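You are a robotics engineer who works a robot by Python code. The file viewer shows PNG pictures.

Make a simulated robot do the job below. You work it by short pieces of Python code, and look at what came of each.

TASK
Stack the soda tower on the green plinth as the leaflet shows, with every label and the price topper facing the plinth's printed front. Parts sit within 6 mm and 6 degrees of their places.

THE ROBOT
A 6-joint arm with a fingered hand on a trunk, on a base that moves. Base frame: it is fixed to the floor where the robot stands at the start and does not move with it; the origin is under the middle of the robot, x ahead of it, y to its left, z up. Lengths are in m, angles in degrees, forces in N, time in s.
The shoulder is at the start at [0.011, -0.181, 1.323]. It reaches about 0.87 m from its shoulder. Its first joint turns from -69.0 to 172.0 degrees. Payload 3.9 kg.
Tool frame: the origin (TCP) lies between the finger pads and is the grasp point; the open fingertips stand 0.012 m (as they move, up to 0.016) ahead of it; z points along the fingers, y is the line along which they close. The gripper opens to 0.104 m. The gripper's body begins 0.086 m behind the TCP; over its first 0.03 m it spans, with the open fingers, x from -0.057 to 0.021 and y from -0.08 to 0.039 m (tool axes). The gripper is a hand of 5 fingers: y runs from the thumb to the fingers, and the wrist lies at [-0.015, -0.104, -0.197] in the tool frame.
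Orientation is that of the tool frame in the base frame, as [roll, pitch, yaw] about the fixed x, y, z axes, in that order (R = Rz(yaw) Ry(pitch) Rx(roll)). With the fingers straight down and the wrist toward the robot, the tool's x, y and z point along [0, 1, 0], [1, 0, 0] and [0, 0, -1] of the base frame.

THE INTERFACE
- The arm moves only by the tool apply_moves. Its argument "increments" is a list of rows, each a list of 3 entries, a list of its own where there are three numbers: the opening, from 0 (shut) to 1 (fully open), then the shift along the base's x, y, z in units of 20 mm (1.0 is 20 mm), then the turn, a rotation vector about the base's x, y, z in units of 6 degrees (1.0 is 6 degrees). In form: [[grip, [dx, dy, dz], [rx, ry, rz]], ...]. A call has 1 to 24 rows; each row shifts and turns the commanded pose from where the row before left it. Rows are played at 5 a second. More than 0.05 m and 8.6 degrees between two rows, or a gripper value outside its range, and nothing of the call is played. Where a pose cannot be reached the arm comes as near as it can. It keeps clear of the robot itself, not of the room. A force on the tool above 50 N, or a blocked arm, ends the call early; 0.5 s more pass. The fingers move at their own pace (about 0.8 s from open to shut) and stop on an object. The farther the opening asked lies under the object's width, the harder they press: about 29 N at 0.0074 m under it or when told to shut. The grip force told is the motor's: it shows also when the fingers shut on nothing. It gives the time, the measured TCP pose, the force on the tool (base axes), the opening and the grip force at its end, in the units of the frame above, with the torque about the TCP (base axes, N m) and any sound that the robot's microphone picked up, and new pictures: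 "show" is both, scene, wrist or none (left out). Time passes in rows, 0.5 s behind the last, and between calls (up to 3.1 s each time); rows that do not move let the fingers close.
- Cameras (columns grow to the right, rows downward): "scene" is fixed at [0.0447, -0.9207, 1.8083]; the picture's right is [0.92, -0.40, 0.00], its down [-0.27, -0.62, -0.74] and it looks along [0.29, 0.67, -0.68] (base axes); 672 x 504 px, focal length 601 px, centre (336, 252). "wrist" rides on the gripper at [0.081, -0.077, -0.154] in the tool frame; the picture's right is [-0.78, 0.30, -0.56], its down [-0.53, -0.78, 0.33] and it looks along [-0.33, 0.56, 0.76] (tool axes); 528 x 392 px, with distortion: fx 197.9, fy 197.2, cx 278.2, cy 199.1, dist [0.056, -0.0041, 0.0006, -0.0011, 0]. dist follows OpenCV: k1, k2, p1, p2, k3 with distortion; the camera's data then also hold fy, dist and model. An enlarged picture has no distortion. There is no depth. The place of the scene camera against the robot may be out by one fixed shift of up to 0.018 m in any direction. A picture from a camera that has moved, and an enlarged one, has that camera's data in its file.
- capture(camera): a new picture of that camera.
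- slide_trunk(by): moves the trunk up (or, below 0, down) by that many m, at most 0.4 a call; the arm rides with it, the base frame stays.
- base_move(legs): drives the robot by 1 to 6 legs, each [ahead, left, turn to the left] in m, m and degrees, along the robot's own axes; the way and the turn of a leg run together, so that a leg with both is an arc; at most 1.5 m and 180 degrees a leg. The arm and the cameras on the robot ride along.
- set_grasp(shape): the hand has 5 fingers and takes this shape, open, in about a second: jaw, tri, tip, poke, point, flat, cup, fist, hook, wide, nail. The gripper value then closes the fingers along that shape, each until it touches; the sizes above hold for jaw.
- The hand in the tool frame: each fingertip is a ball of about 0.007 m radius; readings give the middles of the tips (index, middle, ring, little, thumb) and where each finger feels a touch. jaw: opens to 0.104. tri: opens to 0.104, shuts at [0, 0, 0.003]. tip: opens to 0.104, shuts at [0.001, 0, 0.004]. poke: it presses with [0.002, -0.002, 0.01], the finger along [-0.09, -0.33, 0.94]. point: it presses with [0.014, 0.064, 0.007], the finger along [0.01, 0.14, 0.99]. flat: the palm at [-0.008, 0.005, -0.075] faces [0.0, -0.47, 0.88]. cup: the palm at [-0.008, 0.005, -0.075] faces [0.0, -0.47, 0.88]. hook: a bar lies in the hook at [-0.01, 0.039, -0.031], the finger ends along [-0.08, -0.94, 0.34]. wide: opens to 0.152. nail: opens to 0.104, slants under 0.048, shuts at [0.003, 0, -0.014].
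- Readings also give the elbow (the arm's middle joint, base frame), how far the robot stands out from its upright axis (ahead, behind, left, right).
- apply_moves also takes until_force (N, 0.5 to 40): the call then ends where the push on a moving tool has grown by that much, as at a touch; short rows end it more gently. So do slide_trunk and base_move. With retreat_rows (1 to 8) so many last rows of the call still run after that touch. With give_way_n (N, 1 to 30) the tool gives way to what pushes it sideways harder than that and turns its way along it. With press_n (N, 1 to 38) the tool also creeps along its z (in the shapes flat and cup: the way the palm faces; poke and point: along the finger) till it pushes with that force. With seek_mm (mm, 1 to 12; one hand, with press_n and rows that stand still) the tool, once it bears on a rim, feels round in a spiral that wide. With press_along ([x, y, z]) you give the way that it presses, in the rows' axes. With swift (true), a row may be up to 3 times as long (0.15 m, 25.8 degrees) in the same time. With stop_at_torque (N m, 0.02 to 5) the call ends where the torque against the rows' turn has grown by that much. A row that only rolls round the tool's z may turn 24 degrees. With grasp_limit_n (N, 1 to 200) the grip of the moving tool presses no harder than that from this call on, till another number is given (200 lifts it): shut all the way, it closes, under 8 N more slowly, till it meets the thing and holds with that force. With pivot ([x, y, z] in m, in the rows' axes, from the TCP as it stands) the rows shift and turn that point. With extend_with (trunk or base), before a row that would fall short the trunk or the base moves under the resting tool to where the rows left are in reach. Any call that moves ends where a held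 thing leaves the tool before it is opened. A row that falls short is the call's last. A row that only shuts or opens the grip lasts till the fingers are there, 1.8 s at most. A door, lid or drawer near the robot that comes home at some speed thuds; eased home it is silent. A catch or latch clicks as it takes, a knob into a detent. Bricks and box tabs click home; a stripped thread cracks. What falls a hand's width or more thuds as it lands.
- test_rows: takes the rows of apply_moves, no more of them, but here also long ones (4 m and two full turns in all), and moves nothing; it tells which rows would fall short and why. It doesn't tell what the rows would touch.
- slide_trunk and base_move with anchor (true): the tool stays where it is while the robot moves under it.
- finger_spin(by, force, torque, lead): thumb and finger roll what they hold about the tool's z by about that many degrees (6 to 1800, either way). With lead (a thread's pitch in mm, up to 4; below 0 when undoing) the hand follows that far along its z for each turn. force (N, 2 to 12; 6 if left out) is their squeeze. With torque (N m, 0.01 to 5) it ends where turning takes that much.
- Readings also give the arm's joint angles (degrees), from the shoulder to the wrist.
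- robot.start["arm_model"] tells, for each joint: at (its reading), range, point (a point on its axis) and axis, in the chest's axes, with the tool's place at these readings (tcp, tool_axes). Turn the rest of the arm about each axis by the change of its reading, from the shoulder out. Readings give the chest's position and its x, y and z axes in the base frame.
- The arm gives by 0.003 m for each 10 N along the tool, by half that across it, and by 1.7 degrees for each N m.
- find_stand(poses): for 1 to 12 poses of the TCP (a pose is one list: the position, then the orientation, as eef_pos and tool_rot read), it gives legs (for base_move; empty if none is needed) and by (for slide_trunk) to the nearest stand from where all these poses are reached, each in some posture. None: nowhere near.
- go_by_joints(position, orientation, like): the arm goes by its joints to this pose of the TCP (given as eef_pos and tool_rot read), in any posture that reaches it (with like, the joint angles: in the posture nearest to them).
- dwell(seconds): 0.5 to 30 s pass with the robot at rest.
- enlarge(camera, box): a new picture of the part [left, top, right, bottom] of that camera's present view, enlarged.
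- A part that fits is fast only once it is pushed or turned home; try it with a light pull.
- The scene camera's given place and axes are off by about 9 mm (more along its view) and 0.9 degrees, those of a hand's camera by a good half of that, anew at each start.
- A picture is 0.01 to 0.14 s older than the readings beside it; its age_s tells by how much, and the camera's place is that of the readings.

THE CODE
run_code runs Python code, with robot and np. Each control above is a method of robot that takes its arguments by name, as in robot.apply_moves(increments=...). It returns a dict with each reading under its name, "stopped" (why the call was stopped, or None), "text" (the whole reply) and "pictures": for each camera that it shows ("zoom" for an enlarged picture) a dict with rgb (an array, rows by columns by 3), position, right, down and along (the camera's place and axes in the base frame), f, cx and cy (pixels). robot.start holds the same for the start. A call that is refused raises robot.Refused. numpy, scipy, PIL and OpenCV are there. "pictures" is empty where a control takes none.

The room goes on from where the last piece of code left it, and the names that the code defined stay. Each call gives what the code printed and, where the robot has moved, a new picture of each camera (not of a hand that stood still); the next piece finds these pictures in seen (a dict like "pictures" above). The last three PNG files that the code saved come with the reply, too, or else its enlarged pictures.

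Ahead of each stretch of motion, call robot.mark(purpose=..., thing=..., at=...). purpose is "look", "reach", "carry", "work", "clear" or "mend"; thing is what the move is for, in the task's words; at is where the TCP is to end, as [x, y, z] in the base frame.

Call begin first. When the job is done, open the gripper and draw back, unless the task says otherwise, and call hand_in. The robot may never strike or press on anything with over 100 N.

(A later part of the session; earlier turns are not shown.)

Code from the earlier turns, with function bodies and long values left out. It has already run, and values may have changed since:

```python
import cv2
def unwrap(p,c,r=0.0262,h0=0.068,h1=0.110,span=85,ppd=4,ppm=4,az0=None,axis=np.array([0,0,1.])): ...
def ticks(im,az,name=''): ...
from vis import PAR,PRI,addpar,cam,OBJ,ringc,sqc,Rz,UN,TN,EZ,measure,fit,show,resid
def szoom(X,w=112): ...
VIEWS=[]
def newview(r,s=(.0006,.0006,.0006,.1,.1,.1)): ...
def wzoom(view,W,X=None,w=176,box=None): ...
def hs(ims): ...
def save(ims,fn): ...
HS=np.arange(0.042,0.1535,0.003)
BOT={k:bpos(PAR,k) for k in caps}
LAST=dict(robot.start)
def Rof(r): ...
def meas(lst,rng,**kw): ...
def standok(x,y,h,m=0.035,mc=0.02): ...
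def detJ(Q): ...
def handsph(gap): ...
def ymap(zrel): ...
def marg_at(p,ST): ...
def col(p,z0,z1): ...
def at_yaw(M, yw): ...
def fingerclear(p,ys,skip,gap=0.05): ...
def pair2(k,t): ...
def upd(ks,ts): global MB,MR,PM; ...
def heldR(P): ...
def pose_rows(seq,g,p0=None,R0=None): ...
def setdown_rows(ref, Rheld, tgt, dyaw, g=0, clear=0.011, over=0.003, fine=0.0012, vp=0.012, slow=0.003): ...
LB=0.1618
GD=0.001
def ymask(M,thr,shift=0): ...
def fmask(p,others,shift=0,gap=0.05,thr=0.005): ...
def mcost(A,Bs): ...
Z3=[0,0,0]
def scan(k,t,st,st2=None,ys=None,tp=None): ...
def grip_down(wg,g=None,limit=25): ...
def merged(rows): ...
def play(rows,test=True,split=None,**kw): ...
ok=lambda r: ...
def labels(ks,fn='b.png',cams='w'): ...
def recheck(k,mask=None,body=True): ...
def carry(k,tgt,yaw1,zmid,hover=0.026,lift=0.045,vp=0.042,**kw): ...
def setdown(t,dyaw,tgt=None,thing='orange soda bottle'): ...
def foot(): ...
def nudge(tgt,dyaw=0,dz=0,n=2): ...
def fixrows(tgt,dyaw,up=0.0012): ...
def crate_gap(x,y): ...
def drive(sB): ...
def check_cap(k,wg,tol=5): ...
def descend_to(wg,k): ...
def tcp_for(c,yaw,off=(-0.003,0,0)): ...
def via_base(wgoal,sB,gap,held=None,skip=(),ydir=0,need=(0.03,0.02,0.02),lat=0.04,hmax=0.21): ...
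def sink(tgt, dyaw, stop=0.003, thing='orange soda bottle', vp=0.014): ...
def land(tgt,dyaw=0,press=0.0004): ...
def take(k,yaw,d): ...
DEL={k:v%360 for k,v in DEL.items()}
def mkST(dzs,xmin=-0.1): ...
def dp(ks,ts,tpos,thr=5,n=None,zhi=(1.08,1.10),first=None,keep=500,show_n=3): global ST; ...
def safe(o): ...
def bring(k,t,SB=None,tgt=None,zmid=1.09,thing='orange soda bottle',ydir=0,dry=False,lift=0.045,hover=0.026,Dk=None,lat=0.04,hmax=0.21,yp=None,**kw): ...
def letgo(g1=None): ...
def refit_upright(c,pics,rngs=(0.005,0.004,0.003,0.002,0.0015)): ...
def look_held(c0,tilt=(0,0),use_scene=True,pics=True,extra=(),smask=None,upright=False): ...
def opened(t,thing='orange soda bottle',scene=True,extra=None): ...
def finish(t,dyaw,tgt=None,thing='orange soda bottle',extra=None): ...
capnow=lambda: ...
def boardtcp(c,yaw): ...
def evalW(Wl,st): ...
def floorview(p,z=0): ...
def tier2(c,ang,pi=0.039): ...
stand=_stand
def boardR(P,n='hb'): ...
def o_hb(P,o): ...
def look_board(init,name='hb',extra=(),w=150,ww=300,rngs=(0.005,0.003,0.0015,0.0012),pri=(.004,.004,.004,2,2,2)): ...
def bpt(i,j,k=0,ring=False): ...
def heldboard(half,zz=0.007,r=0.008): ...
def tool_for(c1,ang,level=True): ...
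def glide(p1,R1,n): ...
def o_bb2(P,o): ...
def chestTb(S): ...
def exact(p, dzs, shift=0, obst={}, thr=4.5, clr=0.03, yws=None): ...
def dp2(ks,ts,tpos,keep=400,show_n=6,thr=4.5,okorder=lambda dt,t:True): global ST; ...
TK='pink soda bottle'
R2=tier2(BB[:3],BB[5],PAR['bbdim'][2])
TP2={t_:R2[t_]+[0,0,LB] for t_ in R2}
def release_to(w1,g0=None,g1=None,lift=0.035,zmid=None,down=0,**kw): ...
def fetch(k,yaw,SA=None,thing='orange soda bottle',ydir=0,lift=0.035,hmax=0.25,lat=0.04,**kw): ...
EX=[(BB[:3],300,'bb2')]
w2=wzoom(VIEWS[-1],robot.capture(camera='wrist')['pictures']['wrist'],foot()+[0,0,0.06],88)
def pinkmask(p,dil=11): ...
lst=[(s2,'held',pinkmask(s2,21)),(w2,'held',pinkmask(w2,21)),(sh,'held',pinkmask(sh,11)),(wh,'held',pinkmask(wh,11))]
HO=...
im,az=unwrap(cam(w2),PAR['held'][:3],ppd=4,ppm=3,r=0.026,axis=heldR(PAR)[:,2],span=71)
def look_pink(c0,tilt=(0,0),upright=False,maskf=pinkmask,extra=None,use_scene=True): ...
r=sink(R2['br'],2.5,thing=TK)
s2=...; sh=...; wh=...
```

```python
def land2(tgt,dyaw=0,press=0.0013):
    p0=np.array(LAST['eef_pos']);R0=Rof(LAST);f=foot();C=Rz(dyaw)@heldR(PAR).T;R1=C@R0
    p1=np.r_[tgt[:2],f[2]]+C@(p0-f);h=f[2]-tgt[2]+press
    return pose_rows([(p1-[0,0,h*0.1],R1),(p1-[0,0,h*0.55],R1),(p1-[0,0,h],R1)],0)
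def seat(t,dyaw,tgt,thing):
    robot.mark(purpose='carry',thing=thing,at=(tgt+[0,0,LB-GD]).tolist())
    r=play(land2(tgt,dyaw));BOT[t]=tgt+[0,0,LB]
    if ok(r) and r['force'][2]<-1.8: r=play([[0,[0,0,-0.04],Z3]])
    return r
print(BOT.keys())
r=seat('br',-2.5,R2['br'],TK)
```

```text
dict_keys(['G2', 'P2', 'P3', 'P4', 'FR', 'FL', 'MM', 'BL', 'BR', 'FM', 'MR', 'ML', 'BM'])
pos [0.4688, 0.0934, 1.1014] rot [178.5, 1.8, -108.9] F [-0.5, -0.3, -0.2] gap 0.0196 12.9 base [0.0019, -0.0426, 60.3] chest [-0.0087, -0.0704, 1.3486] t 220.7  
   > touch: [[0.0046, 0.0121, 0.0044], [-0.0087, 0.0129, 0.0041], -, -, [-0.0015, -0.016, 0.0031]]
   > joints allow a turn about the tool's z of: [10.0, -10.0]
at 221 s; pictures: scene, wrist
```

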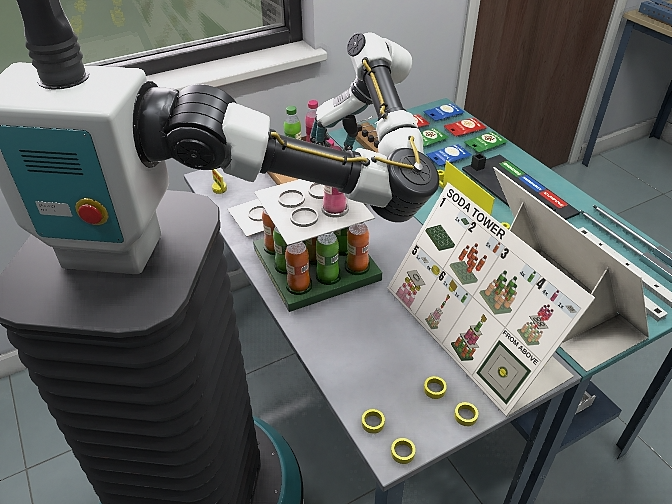

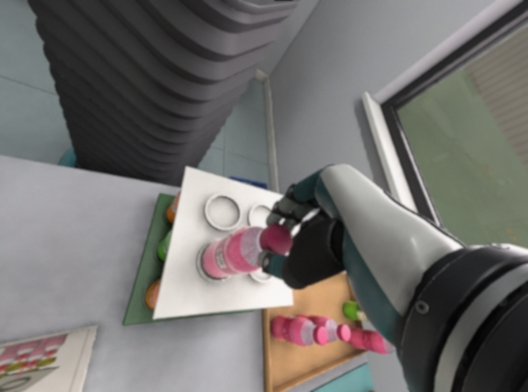

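```python
def opened2(t,thing,**kw):
    robot.mark(purpose='clear',thing=thing,at=LAST['eef_pos'])
    r=play(letgo())
    look_pink(BOT[t],upright=True,**kw);print('cap off',(PAR['held'][:3]-BOT[t])*1000);BOT[t]=PAR['held'][:3].copy();return r
r=opened2('br',TK)
st=stand();print(st)
for k in ('P2','P3','P4'):
    for t in ('fr','bl','fl'):
        scan(k,t,st,None,None,TP2[t]-[0,0,GD])
```

```text
pos [0.47, 0.0916, 1.1003] rot [178.5, 1.8, -108.9] F [0.0, 0.2, 0.7] gap 0.0482 0.1 base [0.0019, -0.0426, 60.3] chest [-0.0089, -0.0705, 1.3486] t 222.9  
   > mean force: [-0.2, 0.09, 0.37]
   > joints allow a turn about the tool's z of: [10.0, -10.0]
best starts [(131, [472.3, 95.0, 939.4]), (131, [472.3, 95.0, 939.4]), (131, [472.3, 95.0, 939.4]), (131, [472.3, 95.0, 939.4]), (131, [472.3, 95.0, 939.4])]
held [ 0.4722  0.0948  1.1013 -0.0052  0.0018] rel [-0.0038 -0.0011 -0.0009] res [(66, 0.31), (129, 0.69), (239, 0.21)] view [-0.0007  0.0005 -0.0002]
cap off [-1.1828 -0.0196  0.0913]
(0.0019, -0.0426, 60.3, 0.02740000000000009)
P2 fr yaw 30.0 -> 209.7 margins -20.0 -20.0 fingers 0.0095 0.0463
P2 bl yaw 30.0 -> 209.7 margins -20.0 15.9 fingers 0.0095 0.026
P2 fl yaw 30.0 -> 209.7 margins -20.0 9.3 fingers 0.0095 0.0521
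P3 fr yaw 135.0 -> 250.0 margins 9.2 9.2 fingers 0.0241 0.0263
P3 bl yaw 105.0 -> 220.0 margins 14.4 15.3 fingers 0.0395 0.0302
P3 fl yaw 108.0 -> 223.0 margins 15.0 13.6 fingers 0.038 0.049
P4 fr yaw 30.0 -> 169.0 margins -20.0 -20.0 fingers 0.0453 0.0159
P4 bl yaw 30.0 -> 169.0 margins -20.0 6.3 fingers 0.0453 0.0239
P4 fl yaw 30.0 -> 169.0 margins -20.0 3.5 fingers 0.0453 0.0725
at 223 s; pictures: scene, wrist, a.png
```

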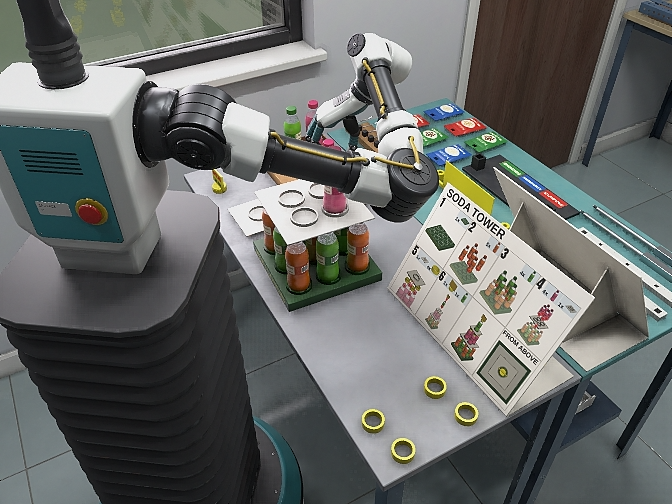

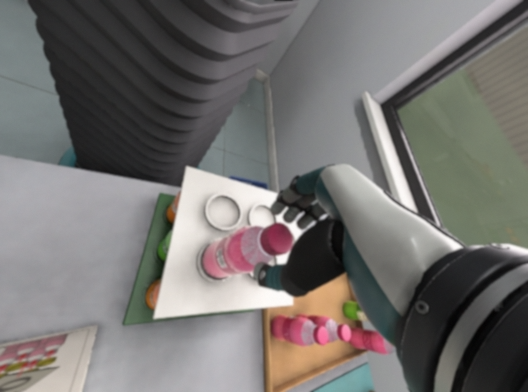

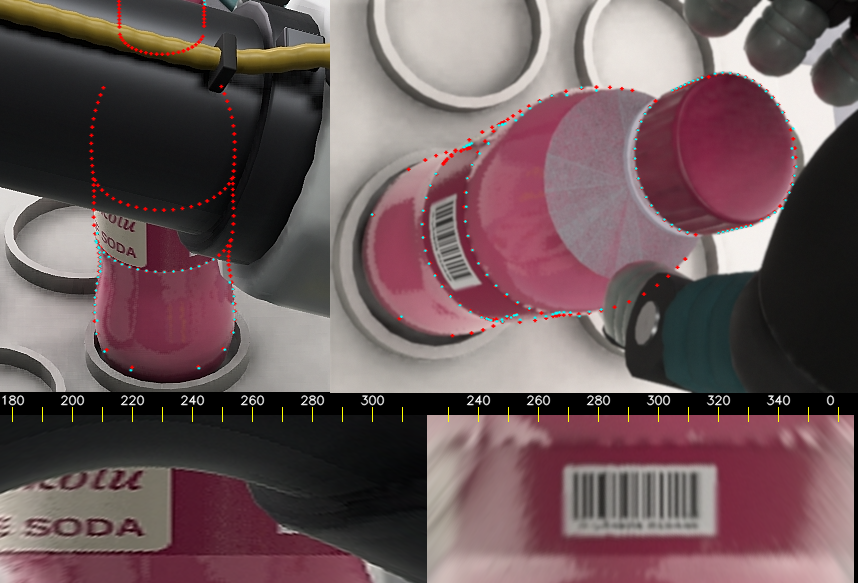

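```python
y=135.;d=fetch('P3',y,thing=TK)
```

```text
{'ik': 0.0, 'margin': 8.802, 'arm': 0.025, 'hand': 0.02, 'held': 1.0, 'trunk': 0.126, 'dq': 5.173, 'len': 0.364, 'ztop': 1.135} at (np.int64(0), np.int64(3))
16 rows
pos [0.5906, 0.3481, 0.9423] rot [180.0, 0.0, 135.1] F [-0.4, 0.8, 0.0] gap 0.0484 0.1 base [0.0019, -0.0426, 60.3] chest [-0.0087, -0.0669, 1.3486] t 227.2  
   > joints allow a turn about the tool's z of: [70.0, -60.0]
cap off (mm) [ 1.1 -0.9 -0.2] 57
at 227 s; pictures: scene, wrist, b.png
```

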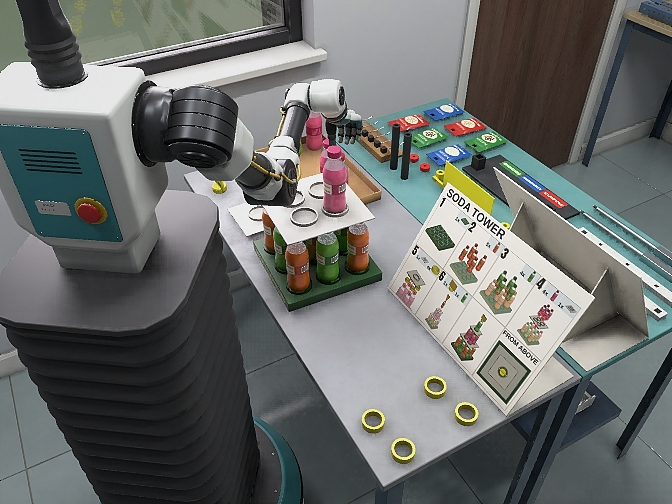

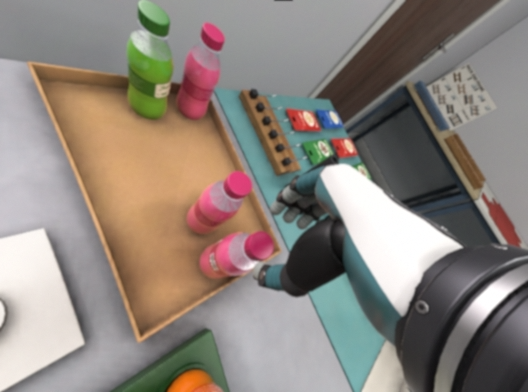

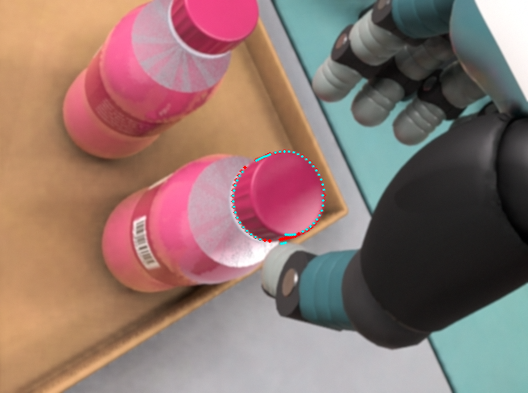

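```python
def crate_labels(ks):
    Wp=robot.capture(camera='wrist')['pictures']['wrist'];newview(LAST);ims=[]
    for k in ks:
        p=wzoom(VIEWS[-1],Wp,BOT[k]-[0,0,0.085],88)
        im,az=unwrap(cam(p),BOT[k],ppd=4,ppm=3,r=0.026,span=80);ims.append(ticks(im,az))
    save(np.vstack(ims),'c.png')
crate_labels(['P3','P2','P4','G2'])
r=take('P3',y,d)
if ok(r):
    r=bring('P3','fr',None,tgt=R2['fr'],thing=TK,zmid=1.15,bc=0.019,dry=True)
```

```text
{'ik': 0.0, 'margin': 18.401, 'arm': 0.039, 'hand': 0.025, 'held': 1.0, 'trunk': 0.124, 'dq': 4.861, 'len': 0.034, 'ztop': 0.942} at (np.int64(6), np.int64(6))
pos [0.5893, 0.3459, 0.9095] rot [180.0, 0.0, 135.1] F [-0.7, -0.4, 1.0] gap 0.0216 8.9 base [0.0019, -0.0426, 60.3] chest [-0.0087, -0.0668, 1.3486] t 229.8  
   > touch: [[0.0055, 0.0141, 0.0046], [-0.0077, 0.0129, 0.0036], -, -, [-0.0009, -0.0155, 0.0027]]
   > joints allow a turn about the tool's z of: [60.0, -60.0]
{'ik': 0.0, 'margin': 5.404, 'arm': 0.025, 'hand': 0.036, 'held': 0.017, 'trunk': 0.127, 'dq': 6.816, 'len': 0.424, 'ztop': 1.134} at (np.int64(90), np.int64(8))
[[  0.5893   0.3459   0.9545 135.1   ]
 [  0.5769   0.3398   1.0015 148.5053]
 [  0.5489   0.3242   1.047  162.2009]
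 [  0.5195   0.3007   1.0879 176.6254]
 [  0.4885   0.2684   1.1202 191.3031]
 [  0.4565   0.2201   1.1325 206.0504]
 [  0.4251   0.1646   1.1336 220.7794]
 [  0.4014   0.1126   1.1316 235.4581]
 [  0.3945   0.0891   1.1262 250.1   ]]
16 rows
not run
at 230 s; pictures: scene, wrist, c.png
```

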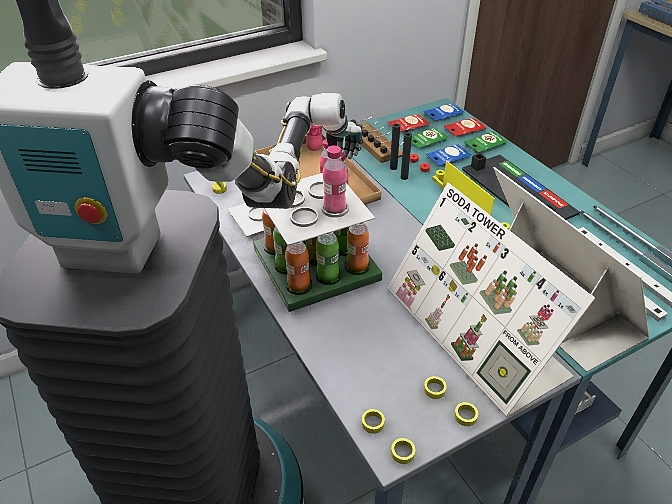

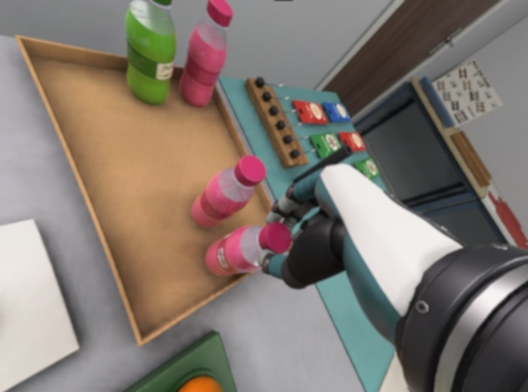

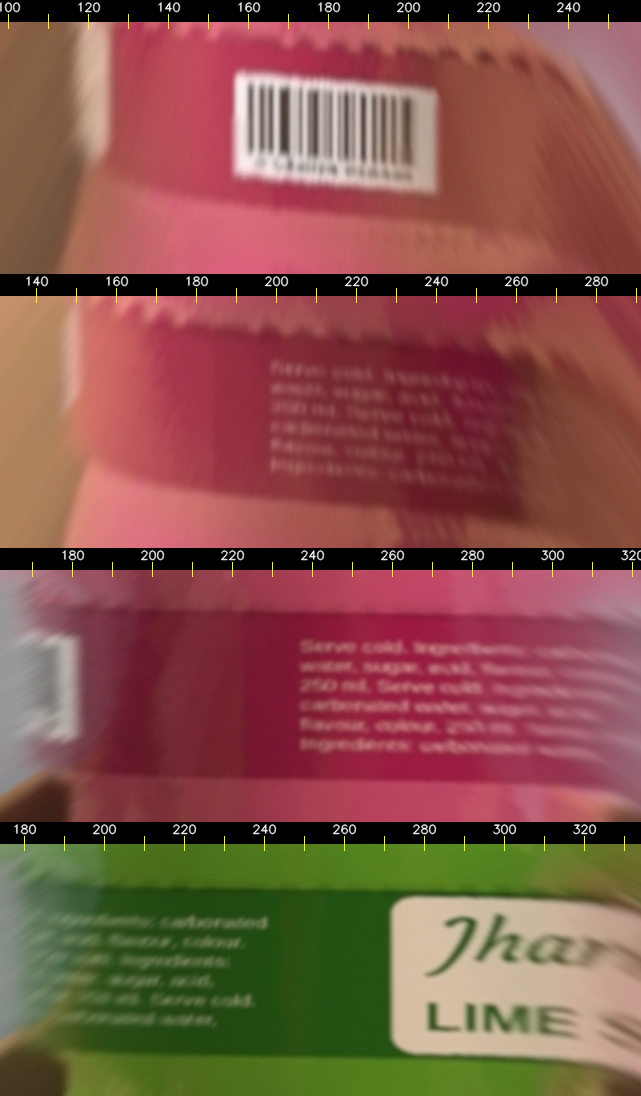

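```python
DEL['P4']=139.;DEL['G2']=219.5
r=bring('P3','fr',None,tgt=R2['fr'],thing=TK,zmid=1.15,bc=0.019)
if r is not None and ok(r): sh,wh=look_pink(capnow());print('foot-tgt',(foot()-R2['fr'])*1000)
```

```text
{'ik': 0.0, 'margin': 5.404, 'arm': 0.025, 'hand': 0.036, 'held': 0.017, 'trunk': 0.127, 'dq': 6.816, 'len': 0.424, 'ztop': 1.134} at (np.int64(90), np.int64(8))
[[  0.5893   0.3459   0.9545 135.1   ]
 [  0.5769   0.3398   1.0015 148.5053]
 [  0.5489   0.3242   1.047  162.2009]
 [  0.5195   0.3007   1.0879 176.6254]
 [  0.4885   0.2684   1.1202 191.3031]
 [  0.4565   0.2201   1.1325 206.0504]
 [  0.4251   0.1646   1.1336 220.7794]
 [  0.4014   0.1126   1.1316 235.4581]
 [  0.3945   0.0891   1.1262 250.1   ]]
16 rows
pos [0.3944, 0.09, 1.1255] rot [179.9, -0.1, -110.0] F [-0.2, -0.1, -2.7] gap 0.0205 12.8 base [0.0019, -0.0426, 60.3] chest [-0.0095, -0.0692, 1.3495] t 234.3  
   > touch: [[0.0043, 0.0141, 0.0042], [-0.0077, 0.0143, 0.0035], -, -, [-0.0016, -0.0151, 0.002]]
   > joints allow a turn about the tool's z of: [0.0, -10.0]
best starts [(155, [396.0, 90.5, 963.1]), (154, [396.1, 90.6, 963.1]), (154, [396.0, 90.5, 963.1]), (153, [396.2, 90.8, 963.0]), (152, [396.2, 90.9, 963.0])]
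held [ 0.3961  0.0921  1.1248 -0.5342  0.035 ] rel [-0.0025 -0.0009  0.0007] res [(94, 0.31), (122, 0.57), (178, 0.35)] view [-0.0006  0.001   0.0001]
foot-tgt [ 0.5564 -1.3771 23.6497]
at 234 s; pictures: scene, wrist, a.png
```

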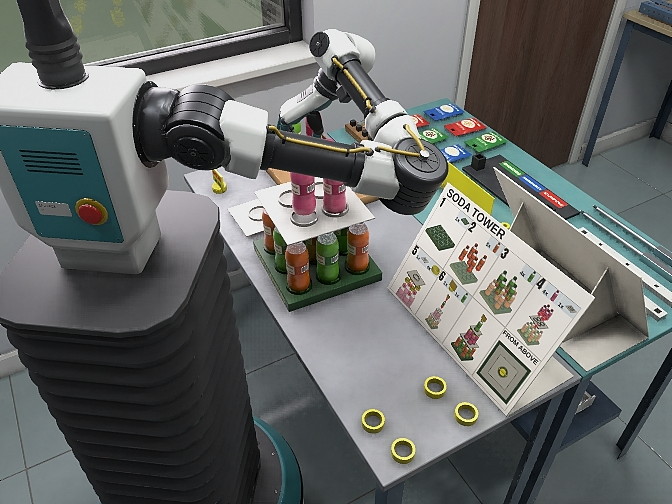

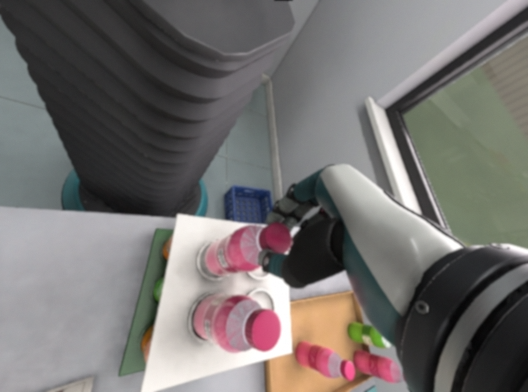

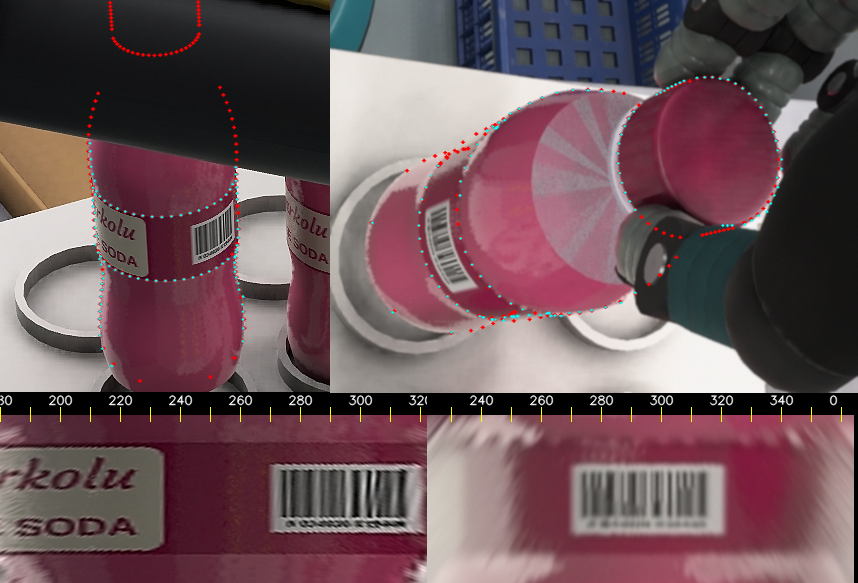

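```python
def finish2(t,dyaw,tgt,thing,**kw):
    r=sink(tgt,dyaw,thing=thing)
    if not ok(r): return
    look_pink(tgt+[0,0,LB+0.003],**kw);off=(foot()-tgt)*1000;print('foot off',off)
    if np.linalg.norm(off[:2])>3.2 or not 0.8<off[2]<5.5: print('stopped to look');return
    return seat(t,0,tgt,thing)
r=finish2('fr',-1.3,R2['fr'],TK)
```

```text
pos [0.393, 0.0898, 1.1049] rot [179.9, 0.5, -111.2] F [-0.2, 0.5, -3.4] gap 0.0205 13.0 base [0.0019, -0.0426, 60.3] chest [-0.0095, -0.0693, 1.3495] t 235.3  
   > touch: [[0.004, 0.0141, 0.0036], [-0.0077, 0.0137, 0.0049], -, -, [-0.0008, -0.0154, 0.0034]]
   > joints allow a turn about the tool's z of: [0.0, -20.0]
best starts [(156, [396.5, 90.6, 943.9]), (155, [396.5, 90.6, 943.9]), (155, [396.5, 90.6, 943.9]), (155, [396.5, 90.6, 943.9]), (155, [396.5, 90.6, 943.9])]
held [ 0.3962  0.0916  1.1055 -0.3158 -0.1133] rel [-0.0028 -0.0023 -0.0006] res [(104, 0.29), (115, 0.71), (176, 0.34)] view [-0.0004 -0.0004  0.0001]
foot off [ 1.0274 -1.2431  4.342 ]
pos [0.3935, 0.09, 1.1005] rot [179.9, 0.5, -111.2] F [-0.3, -1.2, 1.4] gap 0.0204 12.7 base [0.0019, -0.0426, 60.3] chest [-0.0097, -0.0695, 1.3495] t 236.1  
   > touch: [[0.0039, 0.0136, 0.0036], [-0.008, 0.0135, 0.0041], -, -, [-0.0011, -0.0149, 0.0022]]
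   > joints allow a turn about the tool's z of: [0.0, -20.0]
at 236 s; pictures: scene, wrist, a.png
```

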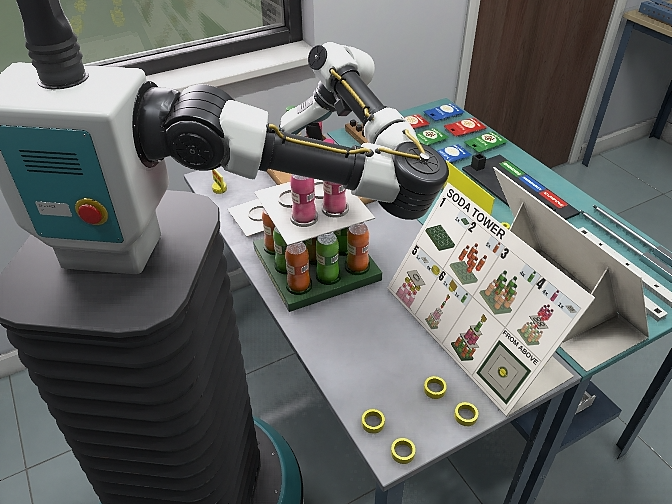

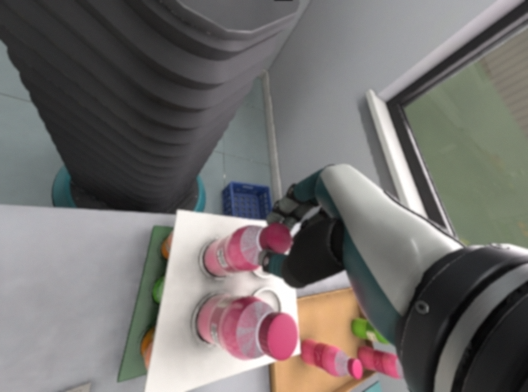

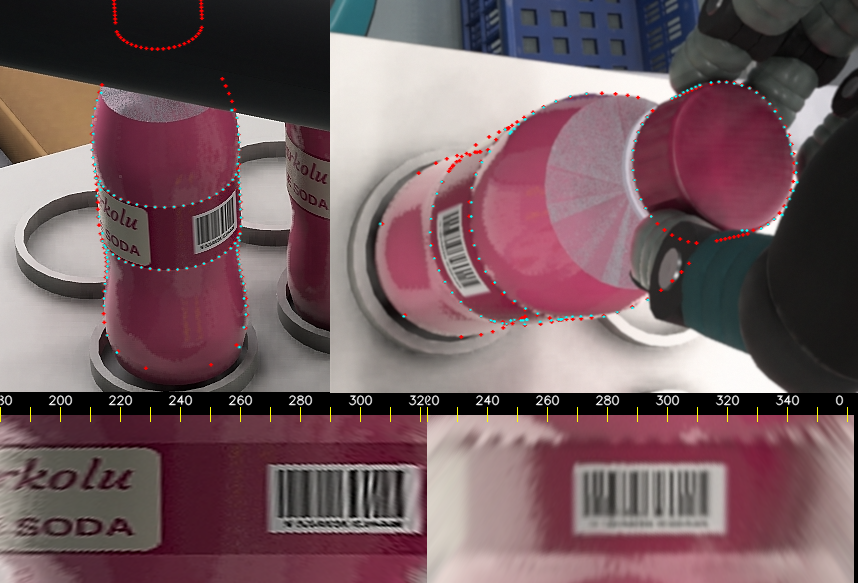

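```python
r=opened2('fr',TK)
dz=stand()[3]
for SA_,SB_ in [((0.06,0.08,95),(0.04,0.04,60)),((0.06,0.08,90),(0.04,0.04,60)),((0.06,0.08,85),(0.04,0.04,60)),((0.06,0.08,85),(0.04,0.04,65)),((0.06,0.08,95),(0.04,0.04,70))]:
    print(SA_,SB_,standok(*SA_),standok(*SB_))
    for t in ('bl','fl'):
        scan('P4',t,SA_+(dz,),SB_+(dz,),None,TP2[t]-[0,0,GD]);scan('P2',t,SB_+(dz,),None,None,TP2[t]-[0,0,GD])
```

```text
pos [0.394, 0.0902, 1.102] rot [179.9, 0.6, -111.2] F [0.3, 0.1, 0.9] gap 0.0492 0.0 base [0.0019, -0.0426, 60.3] chest [-0.0099, -0.0694, 1.3495] t 239.0  
   > mean force: [-0.09, -0.18, -0.26]
   > joints allow a turn about the tool's z of: [0.0, -20.0]
best starts [(169, [395.6, 92.2, 939.2]), (169, [395.6, 92.2, 939.2]), (169, [395.6, 92.2, 939.2]), (169, [395.6, 92.2, 939.2]), (169, [395.6, 92.2, 939.2])]
held [ 0.3955  0.0921  1.1011 -0.0011 -0.0018] rel [-0.0023 -0.0007  0.001 ] res [(104, 0.27), (123, 0.64), (183, 0.34)] view [-0.0007  0.0007  0.0003]
cap off [-0.0167  0.1954 -0.1272]
(0.06, 0.08, 95) (0.04, 0.04, 60) True True
P4 bl yaw 117.0 -> 256.0 margins 9.0 8.9 fingers 0.0204 0.048
P2 bl yaw 75.0 -> 254.7 margins 10.8 10.5 fingers 0.123 0.0474
P4 fl yaw 123.0 -> 262.0 margins 10.5 10.1 fingers 0.0222 0.0506
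P2 fl yaw 81.0 -> 260.7 margins 9.9 10.8 fingers 0.123 0.0499
(0.06, 0.08, 90) (0.04, 0.04, 60) True True
P4 bl yaw 120.0 -> 259.0 margins 4.3 5.3 fingers 0.0212 0.0496
P2 bl yaw 75.0 -> 254.7 margins 10.8 10.5 fingers 0.123 0.0474
P4 fl yaw 126.0 -> 265.0 margins 6.4 6.4 fingers 0.0233 0.0521
P2 fl yaw 81.0 -> 260.7 margins 9.9 10.8 fingers 0.123 0.0499
(0.06, 0.08, 85) (0.04, 0.04, 60) True True
P4 bl yaw 30.0 -> 169.0 margins -20.0 -20.0 fingers 0.0453 0.0239
P2 bl yaw 75.0 -> 254.7 margins 10.8 10.5 fingers 0.123 0.0474
P4 fl yaw 30.0 -> 169.0 margins -20.0 -20.0 fingers 0.0453 0.0242
P2 fl yaw 81.0 -> 260.7 margins 9.9 10.8 fingers 0.123 0.0499
(0.06, 0.08, 85) (0.04, 0.04, 65) True True
P4 bl yaw 30.0 -> 169.0 margins -20.0 -20.0 fingers 0.0453 0.0239
P2 bl yaw 81.0 -> 260.7 margins 6.1 5.0 fingers 0.123 0.0504
P4 fl yaw 30.0 -> 169.0 margins -20.0 -20.0 fingers 0.0453 0.0242
P2 fl yaw 87.0 -> 266.7 margins 3.1 4.6 fingers 0.123 0.053
(0.06, 0.08, 95) (0.04, 0.04, 70) True True
P4 bl yaw 150.0 -> 289.0 margins 13.1 7.0 fingers 0.0346 0.0414
P2 bl yaw 102.0 -> 281.7 margins -11.4 -0.7 fingers 0.1212 0.0452
P4 fl yaw 156.0 -> 295.0 margins 12.8 7.5 fingers 0.0376 0.0388
P2 fl yaw 102.0 -> 281.7 margins -11.4 -1.4 fingers 0.1212 0.0456
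at 239 s; pictures: scene, wrist, a.png
```

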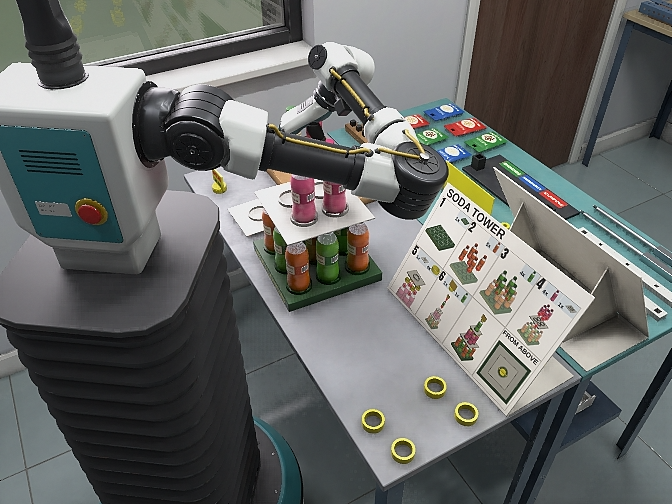

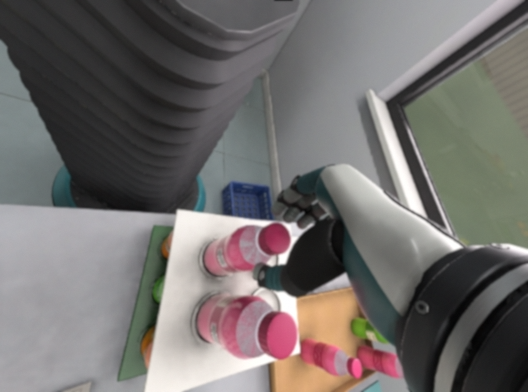

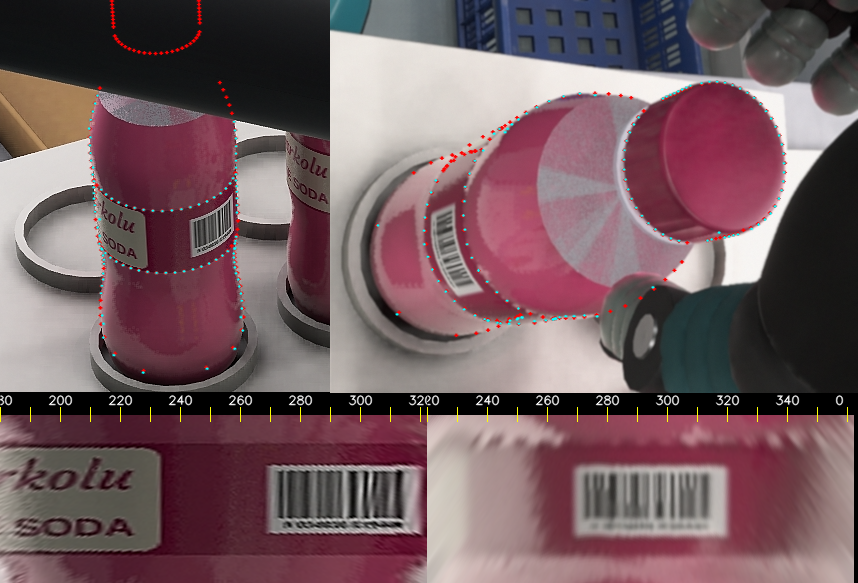

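```python
y=117.;d=fetch('P4',y,SA=(0.06,0.08,95),thing=TK)
```

```text
via [0.02 0.03 0.05 0.  ] clear [0.0362 0.0287 1.    ] base ok True [ 0.8315  0.113   0.9943 82.3   ]
{'ik': 0.0, 'margin': 3.895, 'arm': 0.038, 'hand': 0.019, 'held': 1.0, 'trunk': 0.228, 'dq': 20.201, 'len': 0.467, 'ztop': 1.137} at (np.int64(40), np.int64(8))
22 rows
pos [0.8307, 0.1129, 0.992] rot [179.8, 0.2, 82.2] F [0.2, -0.4, -0.1] gap 0.0494 0.1 base [0.0019, -0.0426, 60.3] chest [-0.009, -0.069, 1.3488] t 244.6  
   > joints allow a turn about the tool's z of: [10.0, -50.0]
pos [0.6565, 0.6739, 0.9943] rot [179.8, 0.3, 116.6] F [0.5, -0.1, -0.3] gap 0.0494 0.0 base [0.0592, 0.0797, 94.6] chest [0.0671, 0.0509, 1.3486] t 246.8  
gaps 0.039 0.055
{'ik': 0.0, 'margin': 6.723, 'arm': 0.136, 'hand': 0.025, 'held': 1.0, 'trunk': 0.215, 'dq': 1.915, 'len': 0.061, 'ztop': 0.994} at (np.int64(0), np.int64(6))
pos [0.6336, 0.651, 0.9426] rot [-180.0, 0.1, 117.0] F [0.5, -0.1, 0.2] gap 0.0494 0.1 base [0.0593, 0.0797, 94.6] chest [0.0686, 0.0523, 1.3502] t 248.3  
   > joints allow a turn about the tool's z of: [20.0, -60.0]
cap off (mm) [-0.9 -0.1 -0.3] 58
at 248 s; pictures: scene, wrist, b.png
```

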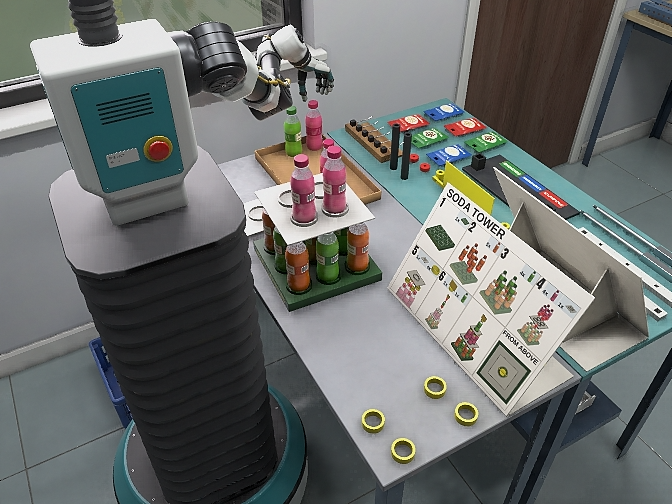

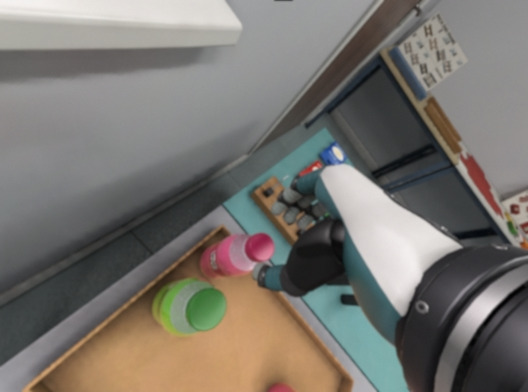

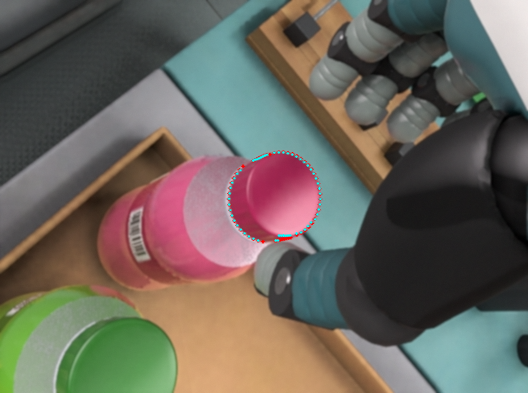

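```python
SB=(0.04,0.04,60)
r=take('P4',y,d)
if ok(r):
    r=bring('P4','bl',SB,tgt=R2['bl'],thing=TK,zmid=1.13,bc=0.019,dry=True)
```

```text
{'ik': 0.0, 'margin': 7.918, 'arm': 0.104, 'hand': 0.02, 'held': 1.0, 'trunk': 0.213, 'dq': 9.534, 'len': 0.034, 'ztop': 0.943} at (np.int64(6), np.int64(6))
pos [0.6325, 0.6522, 0.9073] rot [-180.0, 0.0, 117.0] F [-0.2, 0.7, 0.5] gap 0.0225 7.4 base [0.0593, 0.0797, 94.6] chest [0.0685, 0.0525, 1.3502] t 251.0  
   > touch: [[0.0026, 0.0103, 0.0037], [-0.0091, 0.0117, 0.004], -, -, [-0.0019, -0.0165, 0.0031]]
   > joints allow a turn about the tool's z of: [10.0, -60.0]
via [0.   0.   0.01 0.  ] clear [0.0643 0.0759 0.0269] base ok True [  0.3393   0.4307   1.1362 290.6   ]
{'ik': 0.0, 'margin': 3.955, 'arm': 0.065, 'hand': 0.044, 'held': 0.018, 'trunk': 0.216, 'dq': 6.461, 'len': 0.455, 'ztop': 1.136} at (np.int64(61), np.int64(8))
[[  0.6325   0.6522   0.9523 117.    ]
 [  0.634    0.642    0.9996 138.9212]
 [  0.6208   0.6167   1.0402 160.8421]
 [  0.5895   0.5902   1.0699 182.7528]
 [  0.5447   0.5644   1.09   204.6399]
 [  0.4952   0.5351   1.1048 226.4338]
 [  0.4437   0.5018   1.1167 247.8663]
 [  0.3916   0.4666   1.1268 269.2357]
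 [  0.3393   0.4307   1.1362 290.6   ]]
23 rows
not run
at 251 s; pictures: scene, wrist
```

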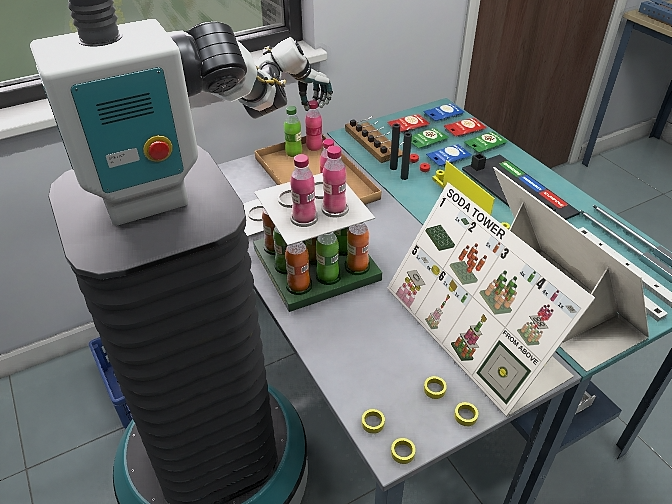

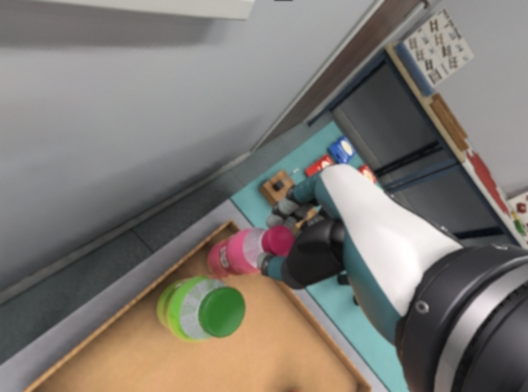

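```python
r=bring('P4','bl',SB,tgt=R2['bl'],thing=TK,zmid=1.13,bc=0.019)
if r is not None and ok(r): sh,wh=look_pink(capnow());print('foot-tgt',(foot()-R2['bl'])*1000)
```

```text
via [0.   0.   0.01 0.  ] clear [0.0643 0.0759 0.0269] base ok True [  0.3393   0.4307   1.1362 290.6   ]
{'ik': 0.0, 'margin': 3.955, 'arm': 0.065, 'hand': 0.044, 'held': 0.018, 'trunk': 0.216, 'dq': 6.461, 'len': 0.455, 'ztop': 1.136} at (np.int64(61), np.int64(8))
[[  0.6325   0.6522   0.9523 117.    ]
 [  0.634    0.642    0.9996 138.9212]
 [  0.6208   0.6167   1.0402 160.8421]
 [  0.5895   0.5902   1.0699 182.7528]
 [  0.5447   0.5644   1.09   204.6399]
 [  0.4952   0.5351   1.1048 226.4338]
 [  0.4437   0.5018   1.1167 247.8663]
 [  0.3916   0.4666   1.1268 269.2357]
 [  0.3393   0.4307   1.1362 290.6   ]]
23 rows
pos [0.3407, 0.4289, 1.1373] rot [-180.0, 0.1, -69.8] F [-0.1, 0.5, -2.1] gap 0.0192 13.2 base [0.0593, 0.0797, 94.6] chest [0.0677, 0.0517, 1.3489] t 256.7  
   > touch: [[0.0027, 0.012, 0.0045], [-0.0094, 0.0138, 0.0043], -, -, [-0.0019, -0.0152, 0.0029]]
   > joints allow a turn about the tool's z of: [10.0, -10.0]
pos [0.4681, 0.1709, 1.1375] rot [179.9, 0.0, -104.0] F [-1.0, 0.6, -2.0] gap 0.0196 13.5 base [0.0425, 0.0431, 59.9] chest [0.0299, 0.0139, 1.3501] t 258.9  
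   > touch: [[0.0026, 0.0108, 0.0046], [-0.009, 0.0142, 0.004], -, -, [-0.0028, -0.0146, 0.0031]]
gaps 0.073 0.037
best starts [(92, [471.4, 173.4, 975.9]), (75, [473.1, 175.8, 975.8]), (69, [473.4, 174.7, 976.2]), (68, [473.5, 174.6, 976.3]), (68, [473.1, 177.1, 976.3])]
held [ 0.4712  0.179   1.1374 -2.2693 -0.0014] rel [-0.0086 -0.001   0.0001] res [(56, 0.4), (116, 0.66), (218, 0.37)] view [-0.0007 -0.0003  0.0004]
foot-tgt [ 0.6464 -0.2126 36.3577]
at 259 s; pictures: scene, wrist, a.png
```

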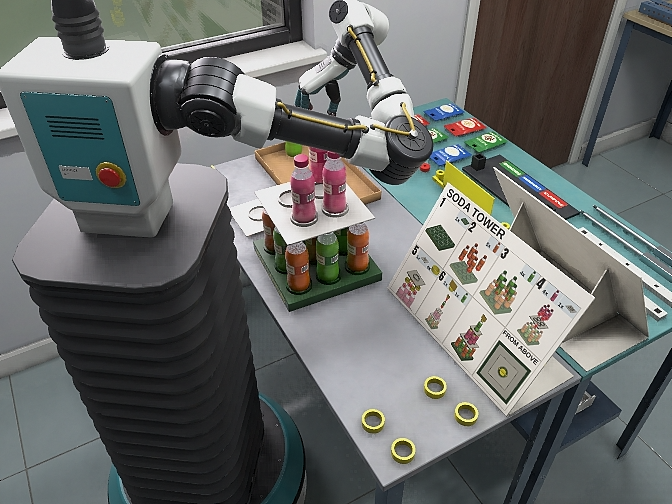

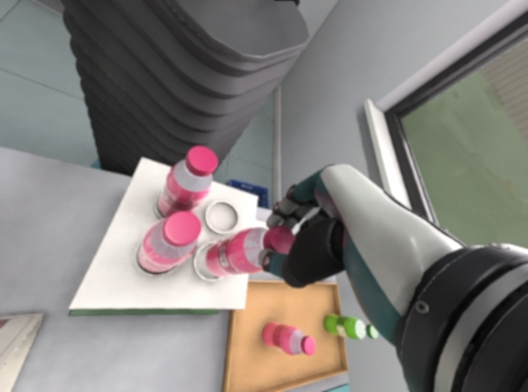

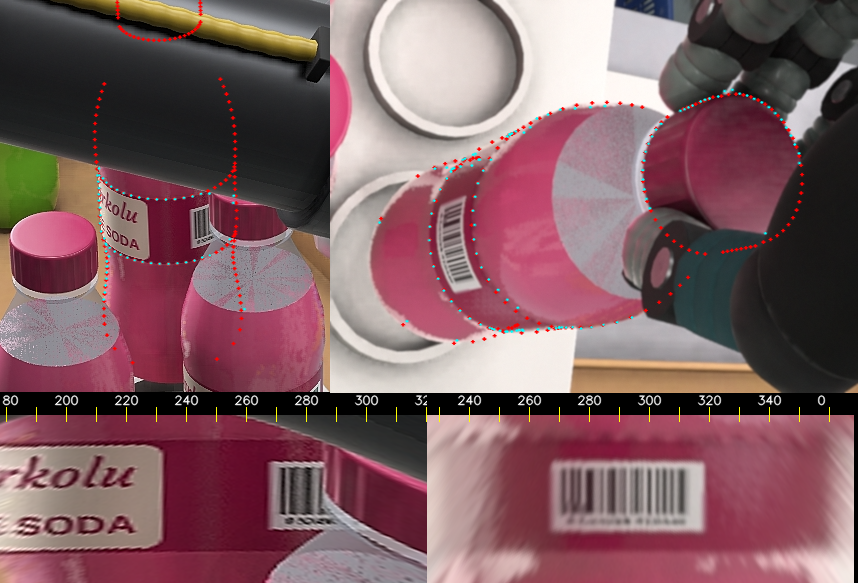

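```python
r=finish2('bl',1.2,R2['bl'],TK)
```

```text
pos [0.4679, 0.1642, 1.1027] rot [179.5, 2.2, -102.8] F [-0.7, 0.8, -2.9] gap 0.0196 13.7 base [0.0425, 0.0431, 59.9] chest [0.0297, 0.0133, 1.3507] t 260.2  
   > touch: [[0.0034, 0.0115, 0.0032], [-0.0099, 0.0142, 0.0047], -, -, [-0.0023, -0.0151, 0.0029]]
   > joints allow a turn about the tool's z of: [10.0, -10.0]
best starts [(112, [469.5, 168.8, 942.3]), (112, [469.6, 168.8, 942.3]), (110, [469.6, 168.8, 942.3]), (110, [469.6, 168.9, 942.3]), (110, [469.6, 168.9, 942.3])]
held [ 0.4704  0.1717  1.104  -1.0547  0.2967] rel [-0.0079 -0.0008 -0.0011] res [(51, 0.38), (119, 0.55), (196, 0.26)] view [-0.0007  0.001   0.0011]
foot off [-0.9337 -4.0552  2.8841]
stopped to look
at 260 s; pictures: scene, wrist, a.png
```

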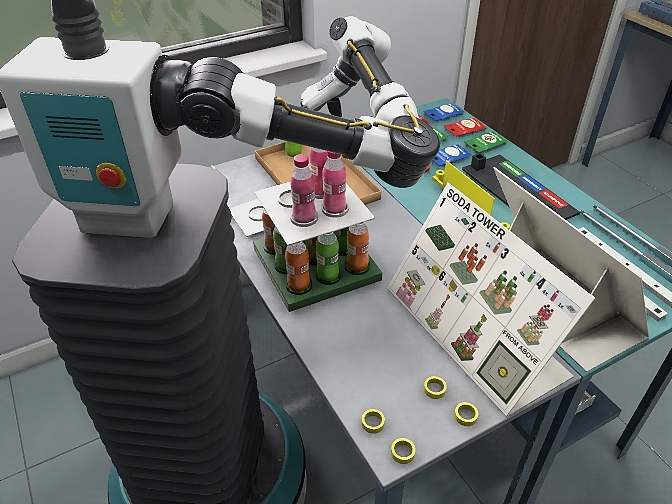

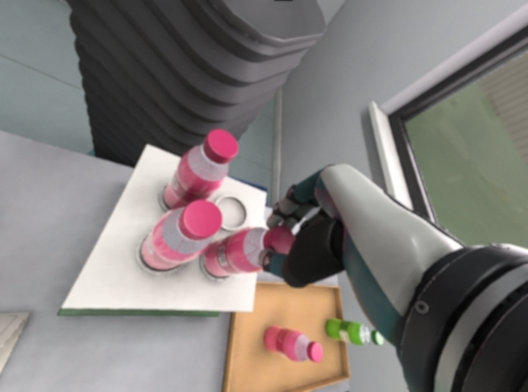

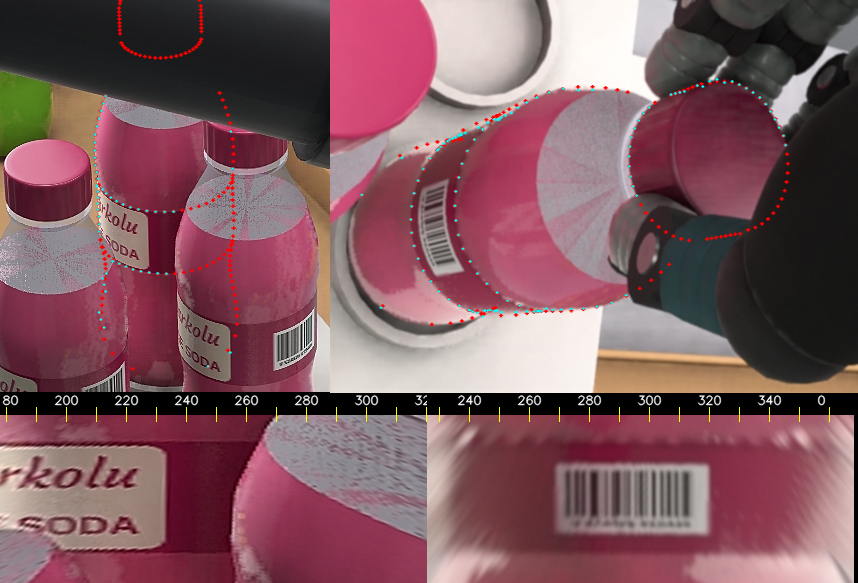

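```python
def seat_t(t,dyaw,tgt,thing,press=0.0013):
    robot.mark(purpose='carry',thing=thing,at=(tgt+[0,0,LB-GD]).tolist())
    p0=np.array(LAST['eef_pos']);R0=Rof(LAST);f=foot();R1=Rz(dyaw)@R0
    p1=np.r_[tgt[:2],f[2]]+Rz(dyaw)@(p0-f);h=f[2]-tgt[2]+press
    r=play(pose_rows([(p1,R1),(p1-[0,0,h*0.4],R1),(p1-[0,0,h],R1)],0));BOT[t]=tgt+[0,0,LB]
    if ok(r) and r['force'][2]<-1.8: r=play([[0,[0,0,-0.04],Z3]])
    return r
r=seat_t('bl',0,R2['bl'],TK)
sh,wh=look_pink(R2['bl']+[0,0,LB]);print('foot off',(foot()-R2['bl'])*1000)
```

```text
pos [0.4671, 0.169, 1.1012] rot [179.6, 2.2, -102.8] F [-0.2, -0.1, -0.3] gap 0.0197 13.0 base [0.0425, 0.0431, 59.9] chest [0.0294, 0.0133, 1.3507] t 261.1  
   > touch: [[0.0027, 0.0113, 0.0041], [-0.0098, 0.0143, 0.0041], -, -, [-0.0021, -0.0149, 0.0028]]
   > joints allow a turn about the tool's z of: [10.0, -10.0]
best starts [(105, [470.6, 174.2, 940.0]), (104, [470.4, 174.1, 940.0]), (104, [470.2, 174.1, 940.0]), (104, [470.3, 174.1, 940.0]), (104, [470.3, 174.1, 940.0])]
held [ 0.4707  0.1756  1.1017 -0.536   0.0194] rel [-0.0073 -0.002  -0.0002] res [(43, 0.3), (118, 0.59), (198, 0.28)] view [0.0002 0.0001 0.0007]
foot off [0.0993 1.3254 0.5165]
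at 261 s; pictures: scene, wrist, a.png
```

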